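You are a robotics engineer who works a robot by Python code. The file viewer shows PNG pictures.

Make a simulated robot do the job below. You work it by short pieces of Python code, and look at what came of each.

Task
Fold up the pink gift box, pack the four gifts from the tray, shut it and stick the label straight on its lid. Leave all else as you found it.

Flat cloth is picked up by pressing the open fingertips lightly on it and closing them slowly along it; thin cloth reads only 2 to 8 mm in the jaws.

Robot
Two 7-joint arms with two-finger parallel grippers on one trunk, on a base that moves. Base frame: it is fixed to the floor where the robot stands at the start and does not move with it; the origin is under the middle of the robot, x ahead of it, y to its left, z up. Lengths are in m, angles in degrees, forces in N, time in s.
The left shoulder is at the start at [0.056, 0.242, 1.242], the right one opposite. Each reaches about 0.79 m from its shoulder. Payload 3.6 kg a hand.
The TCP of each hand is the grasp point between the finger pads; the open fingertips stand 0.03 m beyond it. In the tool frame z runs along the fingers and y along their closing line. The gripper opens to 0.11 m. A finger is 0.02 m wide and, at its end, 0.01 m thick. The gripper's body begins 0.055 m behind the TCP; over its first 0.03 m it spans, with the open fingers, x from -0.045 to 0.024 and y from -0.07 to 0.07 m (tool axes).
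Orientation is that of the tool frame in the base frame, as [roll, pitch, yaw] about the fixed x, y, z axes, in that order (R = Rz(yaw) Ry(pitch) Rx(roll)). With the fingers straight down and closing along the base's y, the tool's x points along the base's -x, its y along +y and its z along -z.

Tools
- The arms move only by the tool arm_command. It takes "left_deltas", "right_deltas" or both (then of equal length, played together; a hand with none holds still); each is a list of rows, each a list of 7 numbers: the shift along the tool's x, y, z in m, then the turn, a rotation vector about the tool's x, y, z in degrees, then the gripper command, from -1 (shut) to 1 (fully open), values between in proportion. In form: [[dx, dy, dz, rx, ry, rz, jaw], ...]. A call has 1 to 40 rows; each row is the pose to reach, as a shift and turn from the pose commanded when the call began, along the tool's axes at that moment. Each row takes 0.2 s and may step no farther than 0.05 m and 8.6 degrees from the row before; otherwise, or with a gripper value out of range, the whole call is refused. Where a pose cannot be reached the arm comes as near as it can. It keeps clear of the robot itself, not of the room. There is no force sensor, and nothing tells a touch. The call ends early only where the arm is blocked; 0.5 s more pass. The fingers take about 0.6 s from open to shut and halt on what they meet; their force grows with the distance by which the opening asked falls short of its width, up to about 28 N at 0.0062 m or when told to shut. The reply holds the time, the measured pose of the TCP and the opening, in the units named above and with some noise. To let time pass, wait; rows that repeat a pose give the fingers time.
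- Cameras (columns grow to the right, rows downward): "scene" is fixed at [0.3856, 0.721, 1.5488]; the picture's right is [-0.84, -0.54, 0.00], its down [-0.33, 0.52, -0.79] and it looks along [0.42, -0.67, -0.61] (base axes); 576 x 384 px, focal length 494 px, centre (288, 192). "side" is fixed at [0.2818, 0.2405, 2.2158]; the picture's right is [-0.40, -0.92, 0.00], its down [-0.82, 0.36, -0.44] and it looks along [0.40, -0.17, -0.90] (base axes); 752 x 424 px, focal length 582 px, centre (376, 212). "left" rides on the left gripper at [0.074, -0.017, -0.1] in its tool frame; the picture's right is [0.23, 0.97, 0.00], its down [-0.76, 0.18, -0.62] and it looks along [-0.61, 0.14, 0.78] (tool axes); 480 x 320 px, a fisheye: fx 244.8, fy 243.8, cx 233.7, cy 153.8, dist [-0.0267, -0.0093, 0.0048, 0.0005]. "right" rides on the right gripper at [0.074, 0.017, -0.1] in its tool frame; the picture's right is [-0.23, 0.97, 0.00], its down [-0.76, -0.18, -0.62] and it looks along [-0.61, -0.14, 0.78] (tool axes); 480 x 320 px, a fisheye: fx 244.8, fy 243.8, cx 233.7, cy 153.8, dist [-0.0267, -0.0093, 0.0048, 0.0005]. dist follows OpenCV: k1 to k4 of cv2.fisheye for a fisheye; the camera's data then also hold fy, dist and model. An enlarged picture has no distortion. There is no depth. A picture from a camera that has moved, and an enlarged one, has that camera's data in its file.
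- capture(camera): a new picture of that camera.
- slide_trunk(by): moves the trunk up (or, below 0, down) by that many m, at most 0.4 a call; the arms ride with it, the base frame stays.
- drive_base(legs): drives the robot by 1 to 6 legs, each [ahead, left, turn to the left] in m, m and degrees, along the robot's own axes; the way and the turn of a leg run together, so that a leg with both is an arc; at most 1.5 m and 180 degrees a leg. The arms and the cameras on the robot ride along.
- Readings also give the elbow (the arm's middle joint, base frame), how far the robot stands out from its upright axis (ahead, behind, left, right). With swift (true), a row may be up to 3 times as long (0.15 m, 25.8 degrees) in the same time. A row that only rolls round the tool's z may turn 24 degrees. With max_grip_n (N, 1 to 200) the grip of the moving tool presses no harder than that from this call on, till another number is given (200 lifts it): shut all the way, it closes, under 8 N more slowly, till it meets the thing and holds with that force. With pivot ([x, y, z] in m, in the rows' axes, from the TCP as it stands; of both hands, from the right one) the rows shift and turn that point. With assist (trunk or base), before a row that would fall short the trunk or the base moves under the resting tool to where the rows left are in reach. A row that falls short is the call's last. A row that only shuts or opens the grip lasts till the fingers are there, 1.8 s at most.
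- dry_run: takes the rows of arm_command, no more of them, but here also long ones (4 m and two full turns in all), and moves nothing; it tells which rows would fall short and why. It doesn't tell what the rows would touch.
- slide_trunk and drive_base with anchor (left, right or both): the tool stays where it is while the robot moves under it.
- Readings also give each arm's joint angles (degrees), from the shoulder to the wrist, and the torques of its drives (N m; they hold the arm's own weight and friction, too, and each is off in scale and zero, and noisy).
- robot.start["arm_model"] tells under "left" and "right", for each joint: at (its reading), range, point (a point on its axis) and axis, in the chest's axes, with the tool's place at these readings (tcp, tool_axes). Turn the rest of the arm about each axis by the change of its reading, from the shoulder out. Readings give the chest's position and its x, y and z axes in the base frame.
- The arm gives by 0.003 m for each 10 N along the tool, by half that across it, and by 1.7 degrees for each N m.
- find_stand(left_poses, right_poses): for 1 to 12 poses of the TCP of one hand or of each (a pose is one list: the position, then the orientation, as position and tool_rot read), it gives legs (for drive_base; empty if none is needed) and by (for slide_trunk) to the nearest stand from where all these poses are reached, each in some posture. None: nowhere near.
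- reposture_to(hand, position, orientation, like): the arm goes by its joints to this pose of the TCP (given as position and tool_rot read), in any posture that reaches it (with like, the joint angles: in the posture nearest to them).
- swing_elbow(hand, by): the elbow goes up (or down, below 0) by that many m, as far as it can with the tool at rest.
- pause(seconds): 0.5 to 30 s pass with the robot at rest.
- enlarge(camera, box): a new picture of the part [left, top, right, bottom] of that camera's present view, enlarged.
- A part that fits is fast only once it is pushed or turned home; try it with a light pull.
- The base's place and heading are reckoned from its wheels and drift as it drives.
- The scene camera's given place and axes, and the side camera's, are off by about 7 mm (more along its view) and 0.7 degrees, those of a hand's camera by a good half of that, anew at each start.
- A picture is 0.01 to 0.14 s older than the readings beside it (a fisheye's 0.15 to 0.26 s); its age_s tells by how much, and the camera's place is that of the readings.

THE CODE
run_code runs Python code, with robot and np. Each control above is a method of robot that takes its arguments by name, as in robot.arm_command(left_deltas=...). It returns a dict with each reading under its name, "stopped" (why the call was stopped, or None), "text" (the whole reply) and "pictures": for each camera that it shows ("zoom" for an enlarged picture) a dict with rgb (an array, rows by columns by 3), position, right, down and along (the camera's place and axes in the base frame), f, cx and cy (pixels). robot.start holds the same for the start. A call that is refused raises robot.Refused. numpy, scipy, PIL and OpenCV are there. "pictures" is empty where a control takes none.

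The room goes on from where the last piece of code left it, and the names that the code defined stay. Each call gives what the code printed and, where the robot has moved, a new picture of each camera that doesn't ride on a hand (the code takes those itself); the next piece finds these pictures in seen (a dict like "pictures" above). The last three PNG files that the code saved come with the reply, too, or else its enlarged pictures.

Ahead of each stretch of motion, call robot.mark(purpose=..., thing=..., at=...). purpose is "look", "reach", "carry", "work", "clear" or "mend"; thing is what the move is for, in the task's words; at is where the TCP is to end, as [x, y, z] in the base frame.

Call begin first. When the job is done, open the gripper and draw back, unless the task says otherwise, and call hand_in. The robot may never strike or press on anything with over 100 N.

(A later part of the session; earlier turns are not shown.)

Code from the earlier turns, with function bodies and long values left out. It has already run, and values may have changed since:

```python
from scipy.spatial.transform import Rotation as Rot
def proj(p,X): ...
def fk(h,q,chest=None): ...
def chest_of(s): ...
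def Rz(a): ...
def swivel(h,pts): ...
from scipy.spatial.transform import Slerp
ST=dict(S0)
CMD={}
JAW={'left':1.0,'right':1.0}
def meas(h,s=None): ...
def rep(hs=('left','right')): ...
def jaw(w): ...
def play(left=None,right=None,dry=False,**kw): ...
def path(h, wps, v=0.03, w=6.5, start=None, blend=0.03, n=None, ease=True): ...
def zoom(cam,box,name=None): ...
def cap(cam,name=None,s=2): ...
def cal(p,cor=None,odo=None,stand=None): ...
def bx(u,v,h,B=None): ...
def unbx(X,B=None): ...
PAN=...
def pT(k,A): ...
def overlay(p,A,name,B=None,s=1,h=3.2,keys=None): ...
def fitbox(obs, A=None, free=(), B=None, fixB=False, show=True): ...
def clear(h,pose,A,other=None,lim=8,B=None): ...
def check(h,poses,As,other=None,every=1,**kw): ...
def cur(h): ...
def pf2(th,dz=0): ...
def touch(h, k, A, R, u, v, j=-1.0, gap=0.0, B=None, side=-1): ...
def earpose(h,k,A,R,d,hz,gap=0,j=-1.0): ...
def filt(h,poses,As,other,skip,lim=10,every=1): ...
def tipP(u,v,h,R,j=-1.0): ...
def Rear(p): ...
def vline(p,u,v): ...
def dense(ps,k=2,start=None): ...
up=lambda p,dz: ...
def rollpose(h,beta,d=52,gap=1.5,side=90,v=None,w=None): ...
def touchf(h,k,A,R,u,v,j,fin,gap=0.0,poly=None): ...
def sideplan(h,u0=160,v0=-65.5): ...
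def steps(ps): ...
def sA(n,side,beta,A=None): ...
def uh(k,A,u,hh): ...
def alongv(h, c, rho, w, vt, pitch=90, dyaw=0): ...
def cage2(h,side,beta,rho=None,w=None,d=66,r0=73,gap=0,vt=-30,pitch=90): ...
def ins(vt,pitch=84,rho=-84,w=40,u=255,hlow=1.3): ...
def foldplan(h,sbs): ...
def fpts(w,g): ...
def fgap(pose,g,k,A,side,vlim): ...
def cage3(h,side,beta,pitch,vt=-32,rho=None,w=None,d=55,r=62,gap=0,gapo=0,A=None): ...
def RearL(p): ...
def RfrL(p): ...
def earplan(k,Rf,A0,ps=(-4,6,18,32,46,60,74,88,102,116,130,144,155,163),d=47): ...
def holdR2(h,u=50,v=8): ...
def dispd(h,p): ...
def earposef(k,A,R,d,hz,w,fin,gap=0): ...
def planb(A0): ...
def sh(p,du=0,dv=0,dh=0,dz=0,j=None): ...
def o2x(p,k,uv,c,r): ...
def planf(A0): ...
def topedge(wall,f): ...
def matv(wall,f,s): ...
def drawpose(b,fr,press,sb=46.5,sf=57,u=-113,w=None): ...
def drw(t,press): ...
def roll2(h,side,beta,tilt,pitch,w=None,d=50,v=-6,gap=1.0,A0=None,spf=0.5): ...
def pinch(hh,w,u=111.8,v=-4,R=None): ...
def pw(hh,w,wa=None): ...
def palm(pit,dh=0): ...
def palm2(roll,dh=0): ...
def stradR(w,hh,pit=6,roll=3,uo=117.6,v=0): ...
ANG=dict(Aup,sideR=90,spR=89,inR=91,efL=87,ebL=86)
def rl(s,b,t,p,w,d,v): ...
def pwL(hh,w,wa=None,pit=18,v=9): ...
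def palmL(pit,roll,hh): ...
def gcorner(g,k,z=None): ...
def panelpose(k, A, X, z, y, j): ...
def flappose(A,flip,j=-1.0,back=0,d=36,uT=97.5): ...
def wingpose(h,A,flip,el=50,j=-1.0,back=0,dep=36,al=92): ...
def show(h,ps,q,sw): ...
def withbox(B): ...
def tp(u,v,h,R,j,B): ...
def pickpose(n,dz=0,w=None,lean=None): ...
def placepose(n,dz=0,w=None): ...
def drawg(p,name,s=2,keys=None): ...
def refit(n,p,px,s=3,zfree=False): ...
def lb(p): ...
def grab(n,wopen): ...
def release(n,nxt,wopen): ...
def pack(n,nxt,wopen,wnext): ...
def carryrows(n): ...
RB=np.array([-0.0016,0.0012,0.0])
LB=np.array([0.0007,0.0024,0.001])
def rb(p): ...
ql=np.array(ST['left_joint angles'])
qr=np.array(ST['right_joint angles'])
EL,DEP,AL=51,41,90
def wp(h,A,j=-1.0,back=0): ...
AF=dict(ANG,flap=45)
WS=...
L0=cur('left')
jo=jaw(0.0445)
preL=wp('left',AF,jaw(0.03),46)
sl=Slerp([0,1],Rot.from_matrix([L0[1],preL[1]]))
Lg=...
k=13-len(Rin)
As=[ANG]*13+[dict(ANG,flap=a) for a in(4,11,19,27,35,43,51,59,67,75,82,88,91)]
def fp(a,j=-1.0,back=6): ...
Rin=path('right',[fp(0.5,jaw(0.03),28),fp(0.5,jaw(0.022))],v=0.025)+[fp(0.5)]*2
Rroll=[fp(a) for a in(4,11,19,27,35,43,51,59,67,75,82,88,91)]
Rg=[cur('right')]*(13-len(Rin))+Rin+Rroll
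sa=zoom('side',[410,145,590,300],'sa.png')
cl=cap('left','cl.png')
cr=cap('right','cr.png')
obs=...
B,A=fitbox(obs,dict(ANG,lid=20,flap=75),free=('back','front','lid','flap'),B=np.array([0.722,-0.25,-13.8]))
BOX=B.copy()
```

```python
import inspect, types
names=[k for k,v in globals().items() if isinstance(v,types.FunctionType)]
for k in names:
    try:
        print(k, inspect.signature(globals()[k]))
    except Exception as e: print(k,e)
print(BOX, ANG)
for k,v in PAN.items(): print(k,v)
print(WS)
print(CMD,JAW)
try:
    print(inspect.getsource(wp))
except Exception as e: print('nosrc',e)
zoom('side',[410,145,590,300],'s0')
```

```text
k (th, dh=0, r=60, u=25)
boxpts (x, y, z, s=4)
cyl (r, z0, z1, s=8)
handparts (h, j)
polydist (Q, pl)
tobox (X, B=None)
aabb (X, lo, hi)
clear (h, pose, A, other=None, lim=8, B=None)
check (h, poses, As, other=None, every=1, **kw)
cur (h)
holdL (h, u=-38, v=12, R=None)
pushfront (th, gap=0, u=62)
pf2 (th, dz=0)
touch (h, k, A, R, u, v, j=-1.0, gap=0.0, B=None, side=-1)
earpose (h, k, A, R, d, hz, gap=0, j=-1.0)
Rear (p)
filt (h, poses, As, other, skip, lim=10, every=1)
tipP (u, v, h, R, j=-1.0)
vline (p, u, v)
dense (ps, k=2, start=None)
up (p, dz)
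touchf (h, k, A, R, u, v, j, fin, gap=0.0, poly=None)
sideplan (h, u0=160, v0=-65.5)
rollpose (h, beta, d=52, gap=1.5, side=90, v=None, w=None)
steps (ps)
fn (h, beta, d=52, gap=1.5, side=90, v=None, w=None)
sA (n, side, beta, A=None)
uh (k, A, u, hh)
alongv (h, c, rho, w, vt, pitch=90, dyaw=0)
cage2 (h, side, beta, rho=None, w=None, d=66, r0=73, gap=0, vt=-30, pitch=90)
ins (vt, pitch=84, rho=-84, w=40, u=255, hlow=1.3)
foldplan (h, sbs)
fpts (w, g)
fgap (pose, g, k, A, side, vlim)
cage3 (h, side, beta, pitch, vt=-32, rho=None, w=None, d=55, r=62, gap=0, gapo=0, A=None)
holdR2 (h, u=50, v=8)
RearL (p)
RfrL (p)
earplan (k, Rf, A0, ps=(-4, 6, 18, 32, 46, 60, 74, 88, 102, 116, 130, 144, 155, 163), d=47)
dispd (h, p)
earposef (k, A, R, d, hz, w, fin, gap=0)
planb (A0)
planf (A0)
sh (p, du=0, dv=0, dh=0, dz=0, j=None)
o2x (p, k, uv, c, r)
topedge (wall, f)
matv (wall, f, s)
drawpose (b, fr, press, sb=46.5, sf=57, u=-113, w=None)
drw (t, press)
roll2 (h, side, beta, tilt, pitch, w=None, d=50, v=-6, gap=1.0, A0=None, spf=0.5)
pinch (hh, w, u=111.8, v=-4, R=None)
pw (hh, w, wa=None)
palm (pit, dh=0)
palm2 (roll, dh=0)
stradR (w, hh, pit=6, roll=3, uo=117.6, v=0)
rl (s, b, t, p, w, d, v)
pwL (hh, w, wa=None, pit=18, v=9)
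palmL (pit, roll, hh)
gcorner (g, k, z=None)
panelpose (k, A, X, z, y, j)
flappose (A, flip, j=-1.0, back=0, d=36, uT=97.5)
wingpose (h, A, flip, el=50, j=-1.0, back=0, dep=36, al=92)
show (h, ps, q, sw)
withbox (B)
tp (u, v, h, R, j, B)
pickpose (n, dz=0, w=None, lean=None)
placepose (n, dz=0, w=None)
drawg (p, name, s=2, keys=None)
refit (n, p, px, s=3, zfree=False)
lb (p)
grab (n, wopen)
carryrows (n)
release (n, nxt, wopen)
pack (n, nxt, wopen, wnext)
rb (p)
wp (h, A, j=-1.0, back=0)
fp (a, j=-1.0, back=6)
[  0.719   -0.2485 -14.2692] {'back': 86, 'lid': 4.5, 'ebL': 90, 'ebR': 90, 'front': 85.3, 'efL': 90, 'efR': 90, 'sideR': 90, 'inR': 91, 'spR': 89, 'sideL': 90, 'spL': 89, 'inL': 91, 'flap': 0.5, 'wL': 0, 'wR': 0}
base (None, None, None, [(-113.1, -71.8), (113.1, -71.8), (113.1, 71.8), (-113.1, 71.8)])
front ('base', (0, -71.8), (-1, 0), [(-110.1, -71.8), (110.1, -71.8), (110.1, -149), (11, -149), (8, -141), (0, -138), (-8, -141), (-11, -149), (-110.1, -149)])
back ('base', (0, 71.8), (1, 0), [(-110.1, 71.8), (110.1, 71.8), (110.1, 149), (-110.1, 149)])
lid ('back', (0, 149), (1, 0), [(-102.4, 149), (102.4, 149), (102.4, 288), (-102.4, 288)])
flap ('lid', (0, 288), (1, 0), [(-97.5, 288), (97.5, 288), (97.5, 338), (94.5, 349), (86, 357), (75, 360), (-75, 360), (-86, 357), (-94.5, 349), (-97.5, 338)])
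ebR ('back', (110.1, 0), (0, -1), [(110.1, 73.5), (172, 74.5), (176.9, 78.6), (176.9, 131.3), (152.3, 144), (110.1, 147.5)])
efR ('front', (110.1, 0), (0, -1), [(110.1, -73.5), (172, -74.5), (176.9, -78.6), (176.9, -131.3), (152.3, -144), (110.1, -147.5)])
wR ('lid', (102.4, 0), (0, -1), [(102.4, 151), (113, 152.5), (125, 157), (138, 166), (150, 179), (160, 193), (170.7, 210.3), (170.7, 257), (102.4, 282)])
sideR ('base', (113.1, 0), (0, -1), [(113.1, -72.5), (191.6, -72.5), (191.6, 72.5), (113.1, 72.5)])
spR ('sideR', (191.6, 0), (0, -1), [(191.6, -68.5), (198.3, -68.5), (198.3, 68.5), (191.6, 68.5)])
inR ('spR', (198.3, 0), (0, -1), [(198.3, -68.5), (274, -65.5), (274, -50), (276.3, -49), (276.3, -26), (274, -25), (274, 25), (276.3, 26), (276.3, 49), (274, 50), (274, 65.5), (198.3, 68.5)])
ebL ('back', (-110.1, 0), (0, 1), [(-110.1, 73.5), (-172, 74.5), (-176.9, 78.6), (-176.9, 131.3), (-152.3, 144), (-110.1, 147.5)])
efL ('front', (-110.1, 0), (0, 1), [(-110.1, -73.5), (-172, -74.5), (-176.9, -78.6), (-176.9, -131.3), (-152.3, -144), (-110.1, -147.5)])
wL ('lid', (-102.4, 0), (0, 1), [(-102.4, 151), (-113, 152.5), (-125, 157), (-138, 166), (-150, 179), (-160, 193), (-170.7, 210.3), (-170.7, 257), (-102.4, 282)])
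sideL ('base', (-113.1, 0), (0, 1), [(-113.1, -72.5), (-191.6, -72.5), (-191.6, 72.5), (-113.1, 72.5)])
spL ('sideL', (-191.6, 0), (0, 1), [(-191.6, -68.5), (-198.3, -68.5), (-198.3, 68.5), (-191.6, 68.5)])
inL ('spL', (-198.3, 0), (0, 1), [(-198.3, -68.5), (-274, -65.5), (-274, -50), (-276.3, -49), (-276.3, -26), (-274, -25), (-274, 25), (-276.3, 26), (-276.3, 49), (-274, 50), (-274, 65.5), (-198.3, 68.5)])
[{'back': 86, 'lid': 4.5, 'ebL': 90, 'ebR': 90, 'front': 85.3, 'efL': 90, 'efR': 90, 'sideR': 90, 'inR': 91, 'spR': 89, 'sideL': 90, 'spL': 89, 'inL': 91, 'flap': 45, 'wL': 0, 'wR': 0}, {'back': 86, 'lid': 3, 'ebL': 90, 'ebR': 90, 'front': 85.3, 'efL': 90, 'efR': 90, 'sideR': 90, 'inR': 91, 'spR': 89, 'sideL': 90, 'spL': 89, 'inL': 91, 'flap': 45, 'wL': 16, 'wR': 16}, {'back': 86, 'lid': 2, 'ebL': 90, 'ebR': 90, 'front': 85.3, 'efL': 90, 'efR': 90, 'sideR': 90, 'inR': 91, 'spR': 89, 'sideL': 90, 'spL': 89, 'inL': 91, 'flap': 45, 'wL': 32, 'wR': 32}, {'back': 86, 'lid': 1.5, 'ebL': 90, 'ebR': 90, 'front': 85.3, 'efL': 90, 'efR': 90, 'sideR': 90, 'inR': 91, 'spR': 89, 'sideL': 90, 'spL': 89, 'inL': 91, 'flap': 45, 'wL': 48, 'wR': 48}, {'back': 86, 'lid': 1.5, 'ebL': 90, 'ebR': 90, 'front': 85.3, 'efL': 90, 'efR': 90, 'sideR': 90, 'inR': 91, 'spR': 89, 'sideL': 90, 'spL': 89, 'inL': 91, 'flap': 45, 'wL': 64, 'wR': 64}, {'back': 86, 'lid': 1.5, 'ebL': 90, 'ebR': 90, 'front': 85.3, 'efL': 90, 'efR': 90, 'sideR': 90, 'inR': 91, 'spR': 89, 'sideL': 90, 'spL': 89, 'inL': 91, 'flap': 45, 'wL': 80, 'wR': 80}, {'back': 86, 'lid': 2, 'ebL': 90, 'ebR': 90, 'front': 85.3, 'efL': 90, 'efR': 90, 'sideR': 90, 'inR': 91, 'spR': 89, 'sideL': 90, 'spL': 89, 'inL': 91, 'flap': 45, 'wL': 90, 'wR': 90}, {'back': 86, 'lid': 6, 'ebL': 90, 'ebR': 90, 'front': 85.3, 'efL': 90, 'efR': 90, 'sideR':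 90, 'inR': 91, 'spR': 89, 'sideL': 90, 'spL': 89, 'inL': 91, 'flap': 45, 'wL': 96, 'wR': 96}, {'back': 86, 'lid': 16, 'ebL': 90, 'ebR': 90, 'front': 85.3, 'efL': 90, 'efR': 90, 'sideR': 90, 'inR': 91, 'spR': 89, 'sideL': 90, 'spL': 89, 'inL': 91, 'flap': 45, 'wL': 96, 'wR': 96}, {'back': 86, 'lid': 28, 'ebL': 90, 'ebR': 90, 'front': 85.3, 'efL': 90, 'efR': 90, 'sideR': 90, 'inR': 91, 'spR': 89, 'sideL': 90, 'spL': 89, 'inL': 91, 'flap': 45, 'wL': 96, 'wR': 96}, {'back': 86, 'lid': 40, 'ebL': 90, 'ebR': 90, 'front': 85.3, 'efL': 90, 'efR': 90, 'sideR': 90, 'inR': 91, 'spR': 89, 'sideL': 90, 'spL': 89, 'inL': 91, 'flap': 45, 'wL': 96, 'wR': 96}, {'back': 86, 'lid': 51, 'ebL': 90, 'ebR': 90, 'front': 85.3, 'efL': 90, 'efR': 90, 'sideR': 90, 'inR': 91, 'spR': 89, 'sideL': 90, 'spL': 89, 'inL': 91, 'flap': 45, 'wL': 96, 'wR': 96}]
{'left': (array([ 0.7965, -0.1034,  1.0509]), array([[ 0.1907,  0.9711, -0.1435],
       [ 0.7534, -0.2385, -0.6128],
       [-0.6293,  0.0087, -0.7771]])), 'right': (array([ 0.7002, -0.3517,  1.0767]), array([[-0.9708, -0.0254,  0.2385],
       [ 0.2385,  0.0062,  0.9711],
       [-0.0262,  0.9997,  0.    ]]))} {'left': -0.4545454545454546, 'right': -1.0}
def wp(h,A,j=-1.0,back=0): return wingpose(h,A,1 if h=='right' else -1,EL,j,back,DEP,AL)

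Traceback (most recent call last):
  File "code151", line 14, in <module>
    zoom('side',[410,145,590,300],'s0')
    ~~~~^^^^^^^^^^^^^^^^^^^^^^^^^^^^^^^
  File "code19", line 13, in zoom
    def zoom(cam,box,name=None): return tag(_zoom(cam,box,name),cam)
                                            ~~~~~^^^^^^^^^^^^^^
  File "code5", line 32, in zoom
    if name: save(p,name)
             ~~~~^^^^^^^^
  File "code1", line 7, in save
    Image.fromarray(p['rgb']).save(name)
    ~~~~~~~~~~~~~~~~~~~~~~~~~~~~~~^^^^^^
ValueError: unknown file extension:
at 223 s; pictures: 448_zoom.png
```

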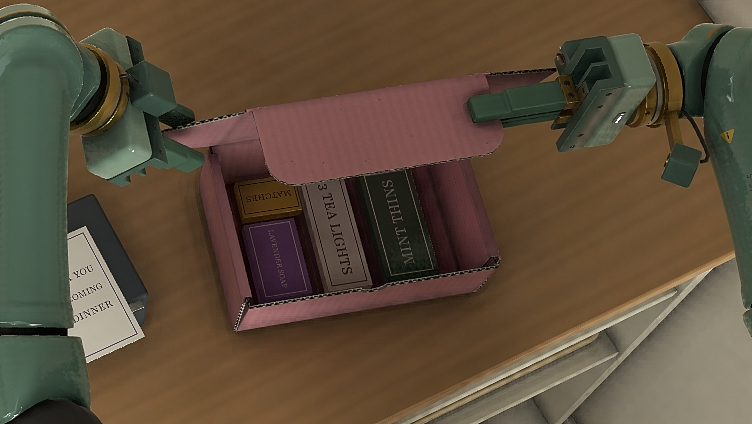

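```python
rep()
```

```text
left P [ 0.7968 -0.1002  1.052 ] err mm [0.3 3.2 1.1] rot err [ 0.1 -0.1 -0.2] open 0.0305 
    q [  45.   36.  -16.   75.  121. -122.  -29.] elb [0.5575, 0.1067, 1.1267] tq [16.35, 6.15, 3.49, 5.06, 0.5, 0.25, 0.05]
right P [ 0.6965 -0.3502  1.0787] err mm [-3.7  1.5  2. ] rot err [ 0.2  0.4 -0.1] open 0.0018 
    q [  41.  -12.    5.   58.  116. -115.   42.] elb [0.3752, -0.4557, 1.0792] tq [19.47, -3.23, -1.0, 4.26, 0.66, 0.23, -0.19]
at 223 s; pictures: none, as the robot has not moved
```

```python
ANG.update(back=87,front=84.3,lid=17.5,flap=78)
pl=cap('left','l.png');pr=cap('right','r.png');ps=zoom('side',[410,145,590,300],'s.png')
overlay(pl,ANG,'ol.png',s=2);overlay(pr,ANG,'or.png',s=2);overlay(ps,ANG,'os.png',s=2)
```

```text
at 223 s; pictures: ol.png, or.png, os.png
```

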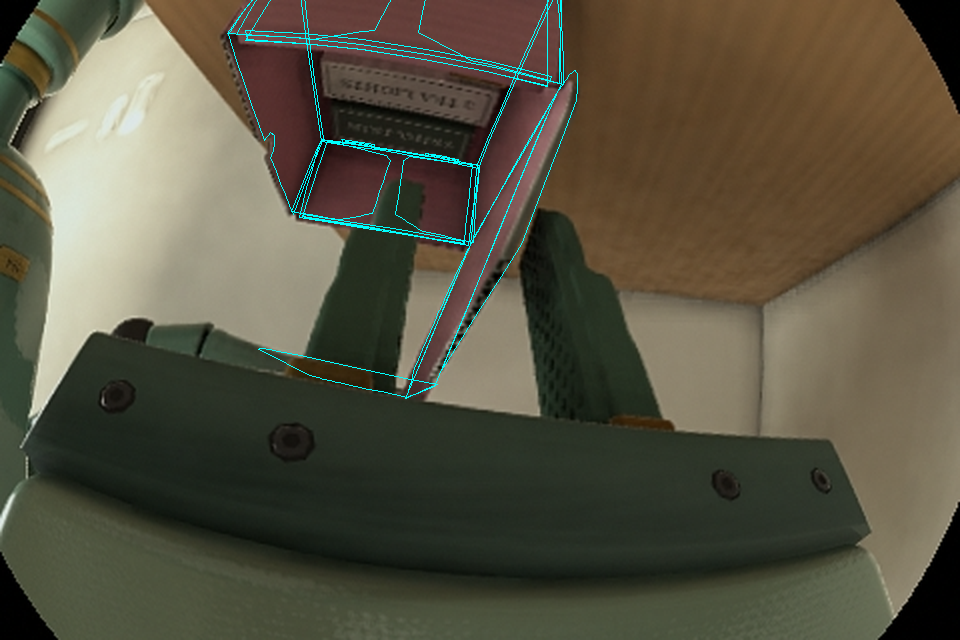

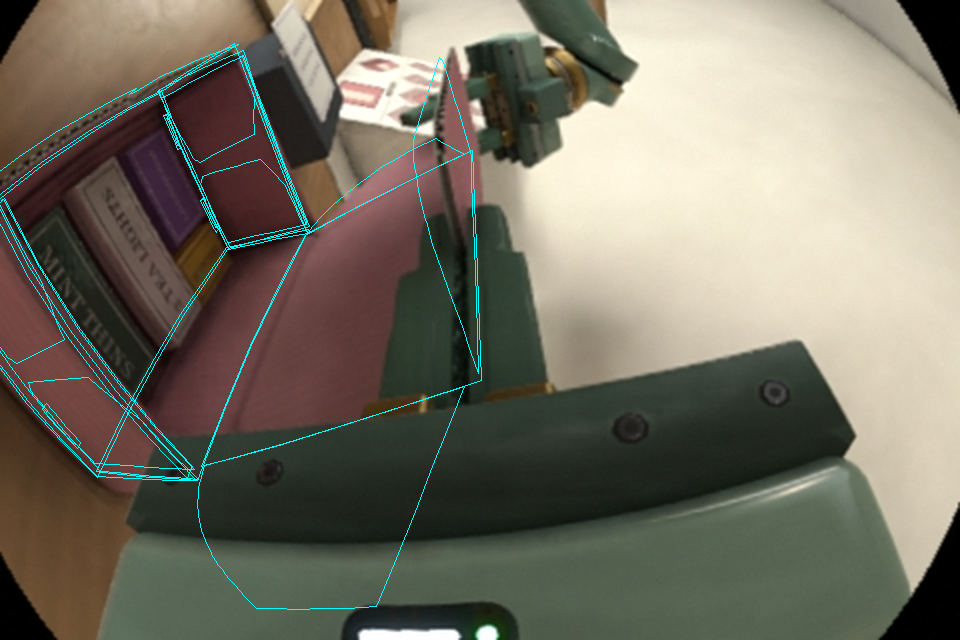

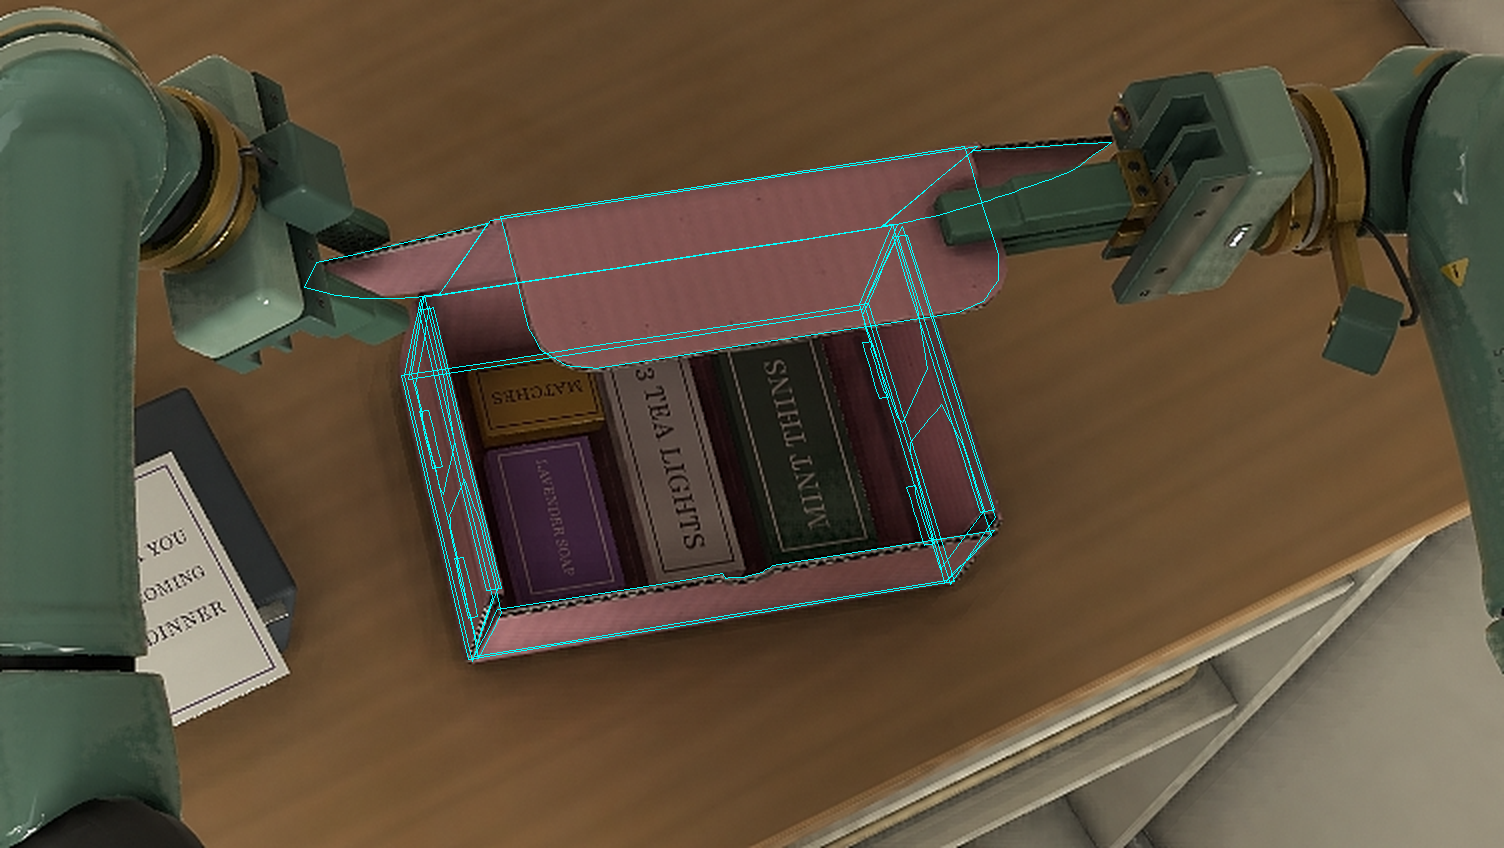

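```python
ch=chest_of(ST)
qR=np.array(ST['right_joint angles']);qL=np.array(ST['left_joint angles'])
swR=swivel('right',fk('right',qR,ch)[2]);swL=swivel('left',fk('left',qL,ch)[2]);print(swR,swL,ch)
def mkWS(l0,lend=50,bk=87):
    wl=[(0,l0),(16,l0-1),(32,l0-2),(48,l0-2.5),(64,l0-2.5),(80,l0-2),(90,l0),(96,l0+4),(96,l0+14),(96,l0+25),(96,(l0+25+lend)/2),(96,lend)]
    return [dict(ANG,back=bk,lid=l,flap=40,wL=w,wR=w) for w,l in wl]
WS=mkWS(9)
for h,q,sw in(('right',qR,swR),('left',qL,swL)):
    print(h);ps_=[wp(h,A) for A in WS];show(h,ps_,q,sw)
    sp=fk(h,q,ch)[2][1]
    print([round(np.linalg.norm(p[0]-p[1][:,2]*0.19-sp),3) for p in ps_])
for i,A in enumerate(WS):
    print(i,clear('right',wp('right',A),A,wp('left',A),lim=12),clear('left',wp('left',A),A,None,lim=12))
```

```text
-13.88885309039457 38.52285935147914 (array([ 0.22  , -0.2102,  1.3041]), array([[ 0.9378,  0.342 ,  0.06  ],
       [-0.3413,  0.9397, -0.0215],
       [-0.0638, -0.0003,  0.998 ]]))
right
   [  56.  -15.    6.   55.   69. -124.  -41.] 0.0 [ 0.42 -0.46  1.14] [ 0.697 -0.534  1.198] cam dz -0.63
   [  45.  -16.    3.   73.   65. -121.  -26.] 0.0 [ 0.39 -0.44  1.1 ] [ 0.655 -0.516  1.194] cam dz -0.65
   [  37.  -18.   -2.   86.   56. -115.  -13.] 0.0 [ 0.37 -0.42  1.07] [ 0.62  -0.486  1.192] cam dz -0.66
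   [  31.  -20.   -8.   94.   42. -107.   -0.] 0.0 [ 0.34 -0.4   1.06] [ 0.593 -0.446  1.191] cam dz -0.66
   [  26.  -22.  -15.   98.   26. -101.   15.] 0.0 [ 0.32 -0.38  1.05] [ 0.576 -0.399  1.189] cam dz -0.67
   [ 24. -23. -22.  97.  11. -98.  34.] 0.0 [ 0.32 -0.36  1.05] [ 0.571 -0.349  1.187] cam dz -0.68
   [ 23. -23. -28.  95.   2. -97.  48.] 0.0 [ 0.31 -0.36  1.05] [ 0.568 -0.316  1.179] cam dz -0.71
   [ 21. -23. -32.  94.  -7. -92.  56.] 0.0 [ 0.3  -0.35  1.04] [ 0.558 -0.294  1.165] cam dz -0.75
   [ 11. -21. -34.  98. -22. -75.  54.] 0.0 [ 0.26 -0.35  1.02] [ 0.523 -0.285  1.123] cam dz -0.86
   [  5. -16. -37.  97. -39. -58.  62.] 0.0 [ 0.22 -0.36  1.01] [ 0.493 -0.277  1.07 ] cam dz -0.94
   [  3. -14. -39.  93. -56. -49.  75.] 0.0 [ 0.2  -0.36  1.  ] [ 0.478 -0.274  1.029] cam dz -0.98
   [  2. -12. -39.  86. -79. -44.  96.] 0.0 [ 0.2  -0.37  1.  ] [ 0.469 -0.271  0.986] cam dz -0.99
[np.float64(0.558), np.float64(0.516), np.float64(0.48), np.float64(0.452), np.float64(0.438), np.float64(0.442), np.float64(0.449), np.float64(0.451), np.float64(0.439), np.float64(0.443), np.float64(0.456), np.float64(0.478)]
left
   [  48.   35.  -18.   70.  116. -115.  -39.] 0.0 [0.57 0.1  1.13] [0.836 0.013 1.198] cam dz -0.63
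   [  37.   37.  -12.   85.  106. -105.  -24.] 0.0 [0.54 0.13 1.11] [0.791 0.017 1.194] cam dz -0.65
   [ 29.  37.  -9.  98.  94. -97.  -8.] 0.0 [0.51 0.14 1.09] [0.746 0.007 1.192] cam dz -0.66
   [ 23.  36.  -9. 108.  80. -93.  12.] 0.0 [0.49 0.14 1.07] [ 0.703 -0.015  1.191] cam dz -0.66
   [ 21.  34. -13. 116.  64. -94.  35.] 0.0 [0.48 0.13 1.06] [ 0.666 -0.048  1.189] cam dz -0.67
   [  23.   32.  -21.  120.   52. -101.   59.] 0.0 [0.48 0.12 1.06] [ 0.637 -0.09   1.187] cam dz -0.68
   [  24.   30.  -27.  121.   43. -106.   75.] 0.0 [0.48 0.11 1.05] [ 0.618 -0.117  1.18 ] cam dz -0.71
   [  23.   30.  -31.  122.   34. -106.   83.] 0.0 [0.48 0.1  1.05] [ 0.599 -0.132  1.165] cam dz -0.75
   [ 14.  31. -33. 125.  14. -91.  82.] 0.0 [0.44 0.12 1.04] [ 0.564 -0.123  1.123] cam dz -0.86
   [  6.  32. -35. 123. -11. -75.  88.] 0.0 [0.4  0.14 1.03] [ 0.534 -0.115  1.07 ] cam dz -0.94
   [  2.  32. -38. 118. -30. -67.  98.] 0.0 [0.39 0.15 1.03] [ 0.519 -0.111  1.029] cam dz -0.98
   [  0.  31. -40. 111. -49. -63. 111.] 0.0 [0.38 0.14 1.03] [ 0.51  -0.109  0.986] cam dz -0.99
[np.float64(0.525), np.float64(0.482), np.float64(0.439), np.float64(0.399), np.float64(0.368), np.float64(0.351), np.float64(0.346), np.float64(0.341), np.float64(0.331), np.float64(0.34), np.float64(0.36), np.float64(0.388)]
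0 {'f+/wR': -1.6, 'f-/wR': -1.6} {'f+/wL': -1.6, 'f-/wL': -1.6}
1 {'f+/wR': -1.6, 'f-/wR': -1.6} {'f+/wL': -1.6, 'f-/wL': -1.6}
2 {'f+/wR': -1.6, 'f-/wR': -1.6} {'f+/wL': -1.6, 'f-/wL': -1.6}
3 {'f+/wR': -1.6, 'f-/wR': -1.6} {'f+/wL': -1.6, 'f-/wL': -1.6}
4 {'f+/wR': -1.6, 'f-/wR': -1.6} {'f+/wL': -1.6, 'f-/wL': -1.6}
5 {'f+/wR': -1.6, 'f-/wR': -1.6} {'f+/wL': -1.6, 'f-/wL': -1.6}
6 {'f+/wR': -1.6, 'f-/wR': -1.6} {'f+/wL': -1.6, 'f-/wL': -1.6}
7 {'f+/wR': -1.6, 'f-/wR': -1.6} {'f+/wL': -1.6, 'f-/wL': -1.6}
8 {'f+/wR': -1.6, 'f-/wR': -1.6} {'f+/wL': -1.6, 'f-/wL': -1.6}
9 {'f+/wR': -1.6, 'f-/wR': -1.6} {'f+/wL': -1.6, 'f-/wL': -1.6}
10 {'f+/wR': -1.6, 'f-/wR': -1.6} {'f+/wL': -1.6, 'f-/wL': -1.6}
11 {'f+/wR': -1.6, 'f-/wR': -1.6} {'f+/wL': -1.6, 'f-/wL': -1.6}
at 223 s; pictures: none, as the robot has not moved
```

```python
A0=dict(ANG,flap=76)
def wj(p,w): return (p[0],p[1],jaw(w/1000))
def slerpR(Ra,Rb,t): return Slerp([0,1],Rot.from_matrix([Ra,Rb]))(t).as_matrix()
def tipbox(p): return unbx(p[0]+p[1]@[0,0,0.03]).round(1)
pL0=lb(wp('left',A0,jaw(0.024)))
print('L now tip',tipbox(cur('left')),'->',tipbox(pL0),np.degrees(Rot.from_matrix(pL0[1]@CMD['left'][1].T).magnitude()))
Lp=path('left',[pL0],v=0.012,w=6)
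print(len(Lp));check('left',[(p[0]+LB,p[1],p[2]) for p in Lp],A0,lim=10)
A1=dict(ANG,flap=39);A2=dict(ANG,flap=39,lid=8)
c=cur('right');print('R tip',tipbox(c))
pre=rb(wp('right',A2,jaw(0.030),back=46));print('pre',tipbox(pre))
jo=jaw(0.072)
w1=sh(c,dz=-3,dh=3,j=jo);w2=sh(c,dz=-36,dh=10,j=jo)
Rm=slerpR(c[1],pre[1],0.55)
w3=tp(172,38,232,Rm,jaw(0.04),None)
w4=sh(pre,dz=-8)
Rp=path('right',[w1],start=c,n=2,ease=False)+path('right',[w2,w3,w4,pre],start=w1,v=0.02,w=7.5,blend=0.015)
print(len(Rp))
Ls=[dict(A1,lid=l) for l in np.interp(np.arange(len(Rp)),[4,12],[17.5,8])]
check('right',[(p[0]+RB,p[1],p[2]) for p in Rp],Ls,lim=10)
show('right',Rp[::2]+Rp[-1:],qR,swR)
```

```text
L now tip [-140.9   39.7  167.6] -> [-140.9   53.2  164.8] 14.007821143549986
4
l 0 {'f+/wL': 1.6}
l 1 {'f+/wL': 5.5}
l 2 {'f+/wL': 9.0}
R tip [ 74.5   7.  216.7]
pre [173.1  66.7 204. ]
20
r 0 {'f+/flap': -1.6}
r 1 {'f+/flap': 4.4}
r 2 {'f+/flap': 6.2}
r 7 {'f-/wR': 8.9}
   [  42.  -12.    5.   57.  116. -115.   42.] 0.0 [ 0.38 -0.46  1.08] [ 0.655 -0.538  1.078] cam dz -0.03
   [  42.  -11.    6.   58.  117. -117.   43.] 0.0 [ 0.38 -0.46  1.08] [ 0.652 -0.549  1.082] cam dz -0.03
   [  45.  -10.    9.   56.  120. -125.   44.] 0.0 [ 0.38 -0.48  1.09] [ 0.655 -0.579  1.097] cam dz -0.11
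   [  51.   -8.   10.   50.  118. -133.   36.] 0.0 [ 0.4  -0.49  1.12] [ 0.673 -0.595  1.124] cam dz -0.3
   [  57.   -8.   11.   45.  116. -140.   28.] 0.0 [ 0.42 -0.5   1.14] [ 0.687 -0.607  1.153] cam dz -0.47
   [  61.   -7.   12.   43.  111. -144.   18.] 0.0 [ 0.43 -0.51  1.16] [ 0.696 -0.614  1.182] cam dz -0.59
   [  64.   -7.   12.   43.  104. -145.    6.] 0.0 [ 0.43 -0.51  1.17] [ 0.701 -0.612  1.206] cam dz -0.68
   [  63.   -9.   11.   47.   96. -144.   -6.] 0.0 [ 0.43 -0.5   1.17] [ 0.702 -0.598  1.222] cam dz -0.71
   [  61.  -11.   10.   53.   87. -141.  -19.] 0.0 [ 0.43 -0.49  1.16] [ 0.697 -0.582  1.234] cam dz -0.69
   [  59.  -12.    8.   58.   79. -137.  -31.] 0.0 [ 0.43 -0.48  1.15] [ 0.691 -0.567  1.238] cam dz -0.63
   [  59.  -13.    8.   57.   77. -135.  -33.] 0.0 [ 0.43 -0.48  1.15] [ 0.692 -0.563  1.234] cam dz -0.63
at 223 s; pictures: none, as the robot has not moved
```

```python
robot.mark(purpose='reach',thing='left wing of the gift box lid',at=pL0[0].tolist())
Lp=path('left',[wj(pL0,20)],v=0.012,w=6)
play(left=Lp+[(pL0[0],pL0[1],-1.0)],max_grip_n=18)
rep()
pl=cap('left');ps=zoom('side',[410,145,590,300]);overlay(pl,A0,'ol.png',s=2);overlay(ps,A0,'os.png',s=2)
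```

```text
left P [ 0.8052 -0.1029  1.0485] err mm [0.9 2.5 1.1] rot err [-0.  -0.4 -0.1] open 0.0026 
    q [  37.   34.   -8.   83.  109. -112.  -42.] elb [0.5354, 0.1146, 1.1] tq [15.78, 7.97, 4.5, 5.67, 0.25, 0.57, 0.22]
right P [ 0.6986 -0.3506  1.0783] err mm [-1.6  1.1  1.6] rot err [ 0.1  0.2 -0.4] open 0.0018 
    q [  41.  -12.    5.   59.  115. -114.   42.] elb [0.3728, -0.4574, 1.0767] tq [18.15, -2.71, -0.98, 4.18, 0.47, -0.21, -0.15]
at 225 s; pictures: scene, side, ol.png, os.png
```

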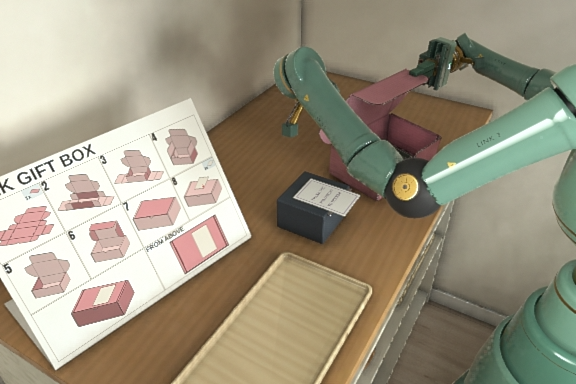

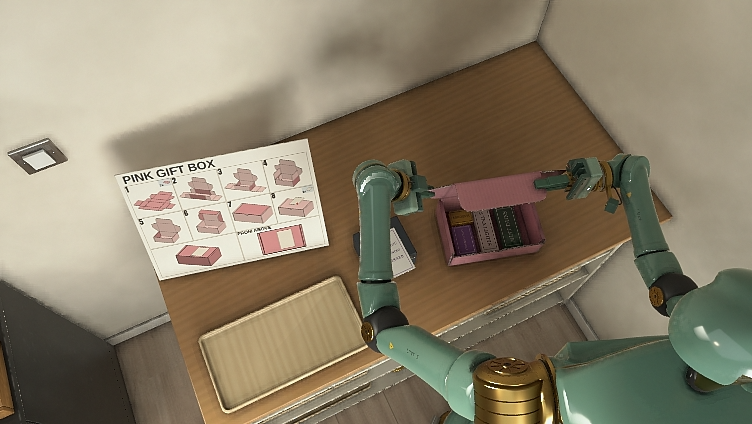

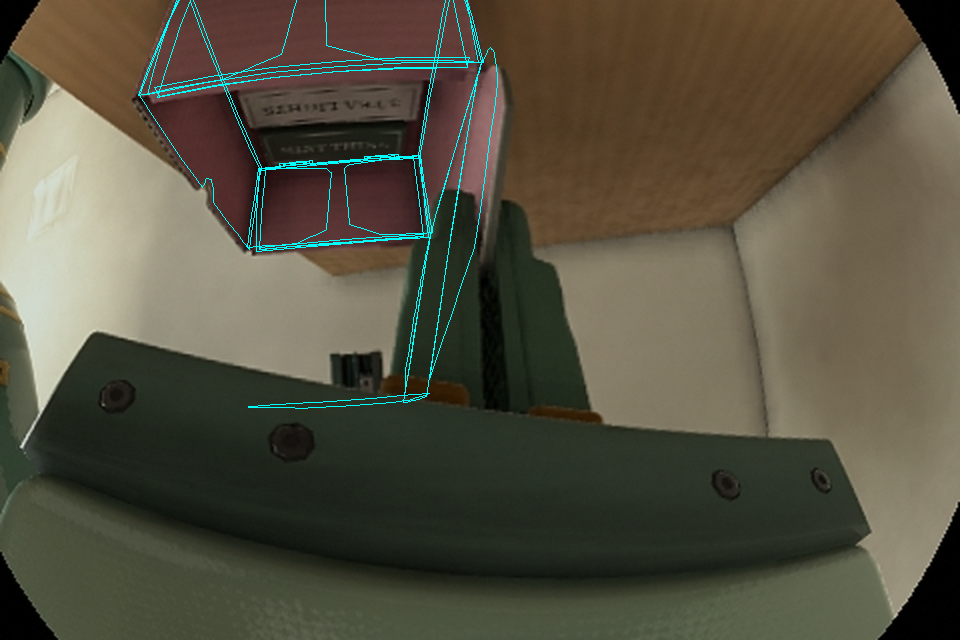

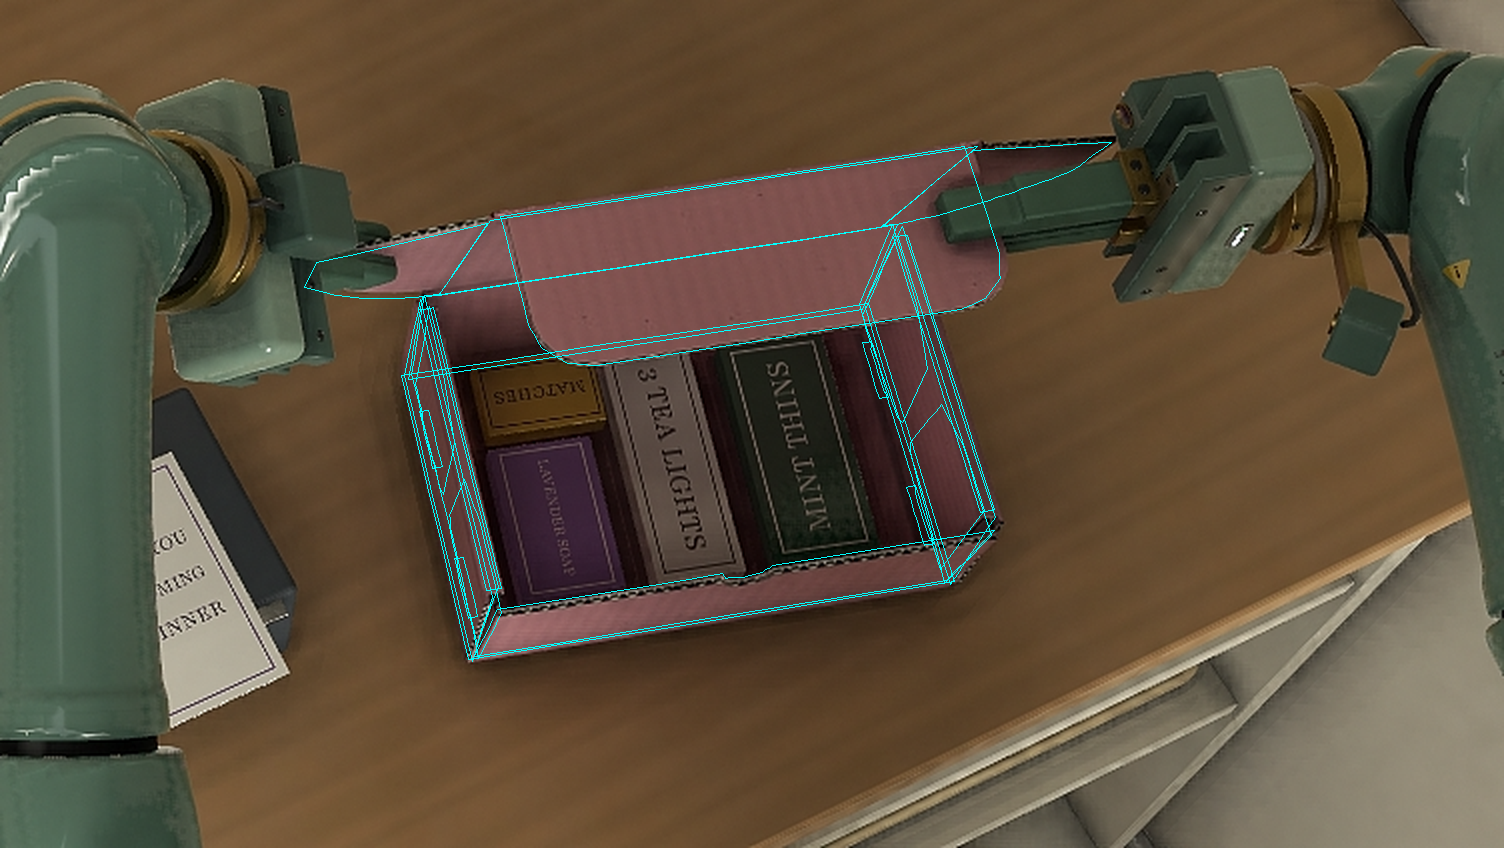

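```python
q=cal(pl);P,R=meas('left');print('tip px2',proj(q,P+R@[0,0,0.03])*2,'tcp',proj(q,P)*2, proj(q,P+R@[0.01,0,0.0])*2, proj(q,P+R@[0.01,0,-0.03])*2)
A2=dict(ANG,flap=39,lid=6)
c=cur('right')
pre=rb(wp('right',A2,jaw(0.030),back=46))
w1=sh(c,dz=-3,dh=3,j=jo);w2=sh(c,dz=-36,dh=10,j=jo)
Rm=slerpR(c[1],pre[1],0.55);w3=tp(172,40,233,Rm,jaw(0.04),None)
Rp=path('right',[w1],start=c,n=3,ease=False)+path('right',[w2,w3,sh(pre,dz=-4),pre],start=w1,v=0.02,w=8,blend=0.015)
lids=np.interp(np.arange(len(Rp)),[7,16],[17.5,6])
Lp=[lb(wp('left',dict(A1,lid=l))) for l in lids]
check('right',[(p[0]+RB,p[1],p[2]) for p in Rp],[dict(A1,lid=l) for l in lids],lim=8)
robot.mark(purpose='reach',thing='right wing of the gift box lid',at=pre[0].tolist())
play(left=Lp,right=Rp,max_grip_n=18)
rep();ANG.update(lid=6,flap=39)
pl=cap('left');pr=cap('right');ps=zoom('side',[410,145,590,300]);overlay(pl,ANG,'ol.png',s=2);overlay(pr,ANG,'or.png',s=2);overlay(ps,ANG,'os.png',s=2)
```

```text
tip px2 [471.9591 220.0412] tcp [472.5613 281.255 ] [482.8362 245.306 ] [486.7222 336.425 ]
r 0 {'f+/flap': -1.5}
r 1 {'f+/flap': -1.4}
r 2 {'f+/flap': 4.4}
r 3 {'f+/flap': 6.2}
r 7 {'f-/wR': 5.5}
r 8 {'f-/wR': 6.7}
left P [ 0.8267 -0.1065  1.0516] err mm [0.7 4.4 0.7] rot err [ 0.  -0.1  0.1] open 0.0022 
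    q [  50.   33.  -16.   66.  116. -121.  -36.] elb [0.5792, 0.0884, 1.1375] tq [17.71, 5.03, 3.02, 6.15, 0.63, 0.54, 0.02]
right P [ 0.7387 -0.4505  1.0871] err mm [-0.7  1.3 -0.5] rot err [-0.2  0.2  0.3] open 0.0307 
    q [  62.   -6.   -6.   52.   87. -128.  -31.] elb [0.4276, -0.51, 1.1613] tq [22.8, -1.69, 0.62, 4.89, 0.31, 0.25, 0.04]
at 230 s; pictures: scene, side, ol.png, or.png, os.png
```

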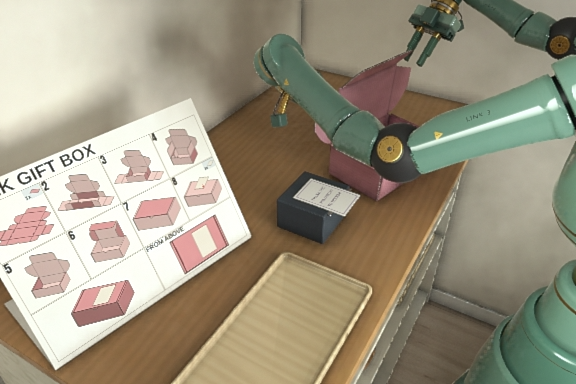

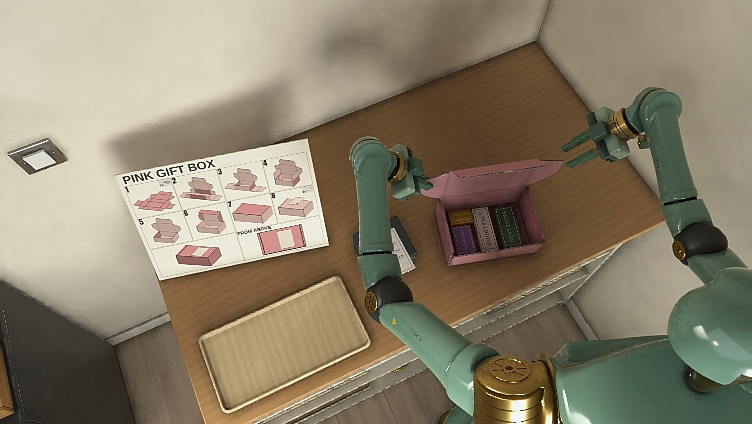

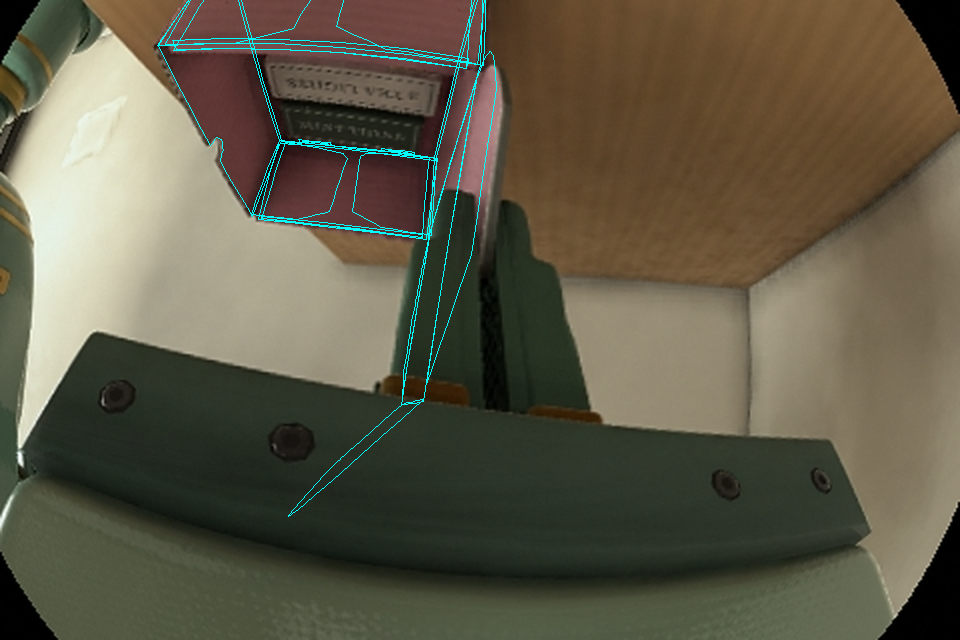

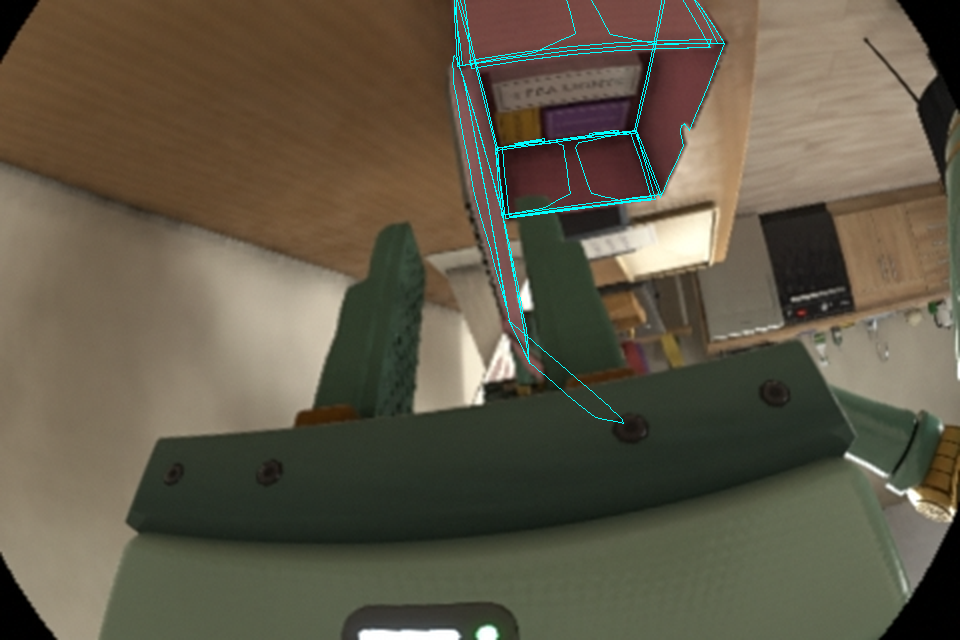

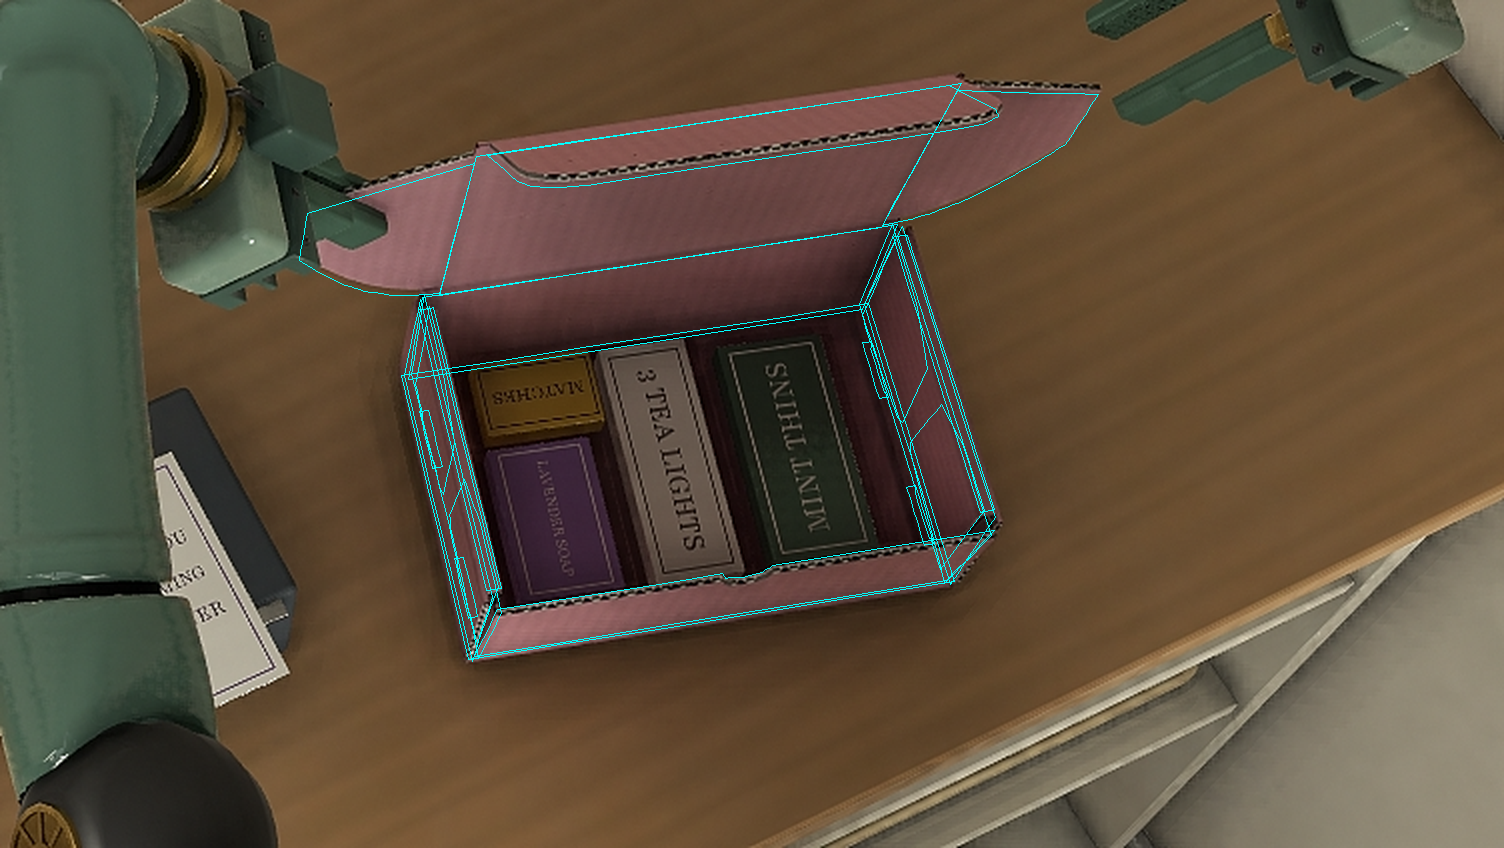

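```python
ANG.update(lid=5,flap=37)
g=rb(wp('right',ANG,jaw(0.02)))
robot.mark(purpose='reach',thing='right wing of the gift box lid',at=g[0].tolist())
play(right=path('right',[g],v=0.02)+[(g[0],g[1],-1.0)],max_grip_n=18)
rep()
def frame(k,A,B=None):
    B=BOX if B is None else B
    Rk,t=pT(k,A);M=Rz(B[2])@np.array([[0,1,0],[-1,0,0],[0,0,1.]])@Rk
    return bx(*t,B=B),M
def rel(h,k,A):
    o,M=frame(k,A);return M.T@(CMD[h][0]-o),M.T@CMD[h][1]
def ride(k,A,T,j=-1.0):
    o,M=frame(k,A);return o+M@T[0],M@T[1],j
TL=rel('left','wL',ANG);TR=rel('right','wR',ANG)
ws=np.r_[3,np.linspace(9,93,13),96];ls=np.interp(ws,[0,25,80,96],[5,1.5,1.5,4])
As=[dict(ANG,wL=w,wR=w,lid=l) for w,l in zip(ws,ls)]
Lp=[ride('wL',A,TL) for A in As];Rp=[ride('wR',A,TR) for A in As]
ws2=np.linspace(8,50,8);As2=[dict(ANG,wL=96,wR=96,lid=l) for l in ws2]
play(left=Lp+[ride('wL',A,TL) for A in As2],right=Rp+[ride('wR',A,TR) for A in As2],dry=True)
pr=cap('right');ps=zoom('side',[410,145,590,300]);overlay(pr,ANG,'or.png',s=2);overlay(ps,ANG,'os.png',s=2)
```

```text
left P [ 0.8267 -0.1068  1.0515] err mm [0.7 4.1 0.6] rot err [0.2 0.1 0.1] open 0.0022 
    q [  50.   33.  -16.   65.  116. -121.  -35.] elb [0.5792, 0.0884, 1.1375] tq [17.6, 5.44, 3.67, 5.74, 0.57, 0.36, -0.09]
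right P [ 0.7496 -0.4227  1.0523] err mm [-0.6  2.   0.4] rot err [-0.1 -0.2  0.1] open 0.0021 
    q [  61.   -8.   -8.   46.   81. -118.  -39.] elb [0.4307, -0.4939, 1.1575] tq [22.76, -0.82, 0.41, 4.45, 0.23, 0.08, 0.05]
every row is in reach
at 232 s; pictures: scene, side, or.png, os.png
```

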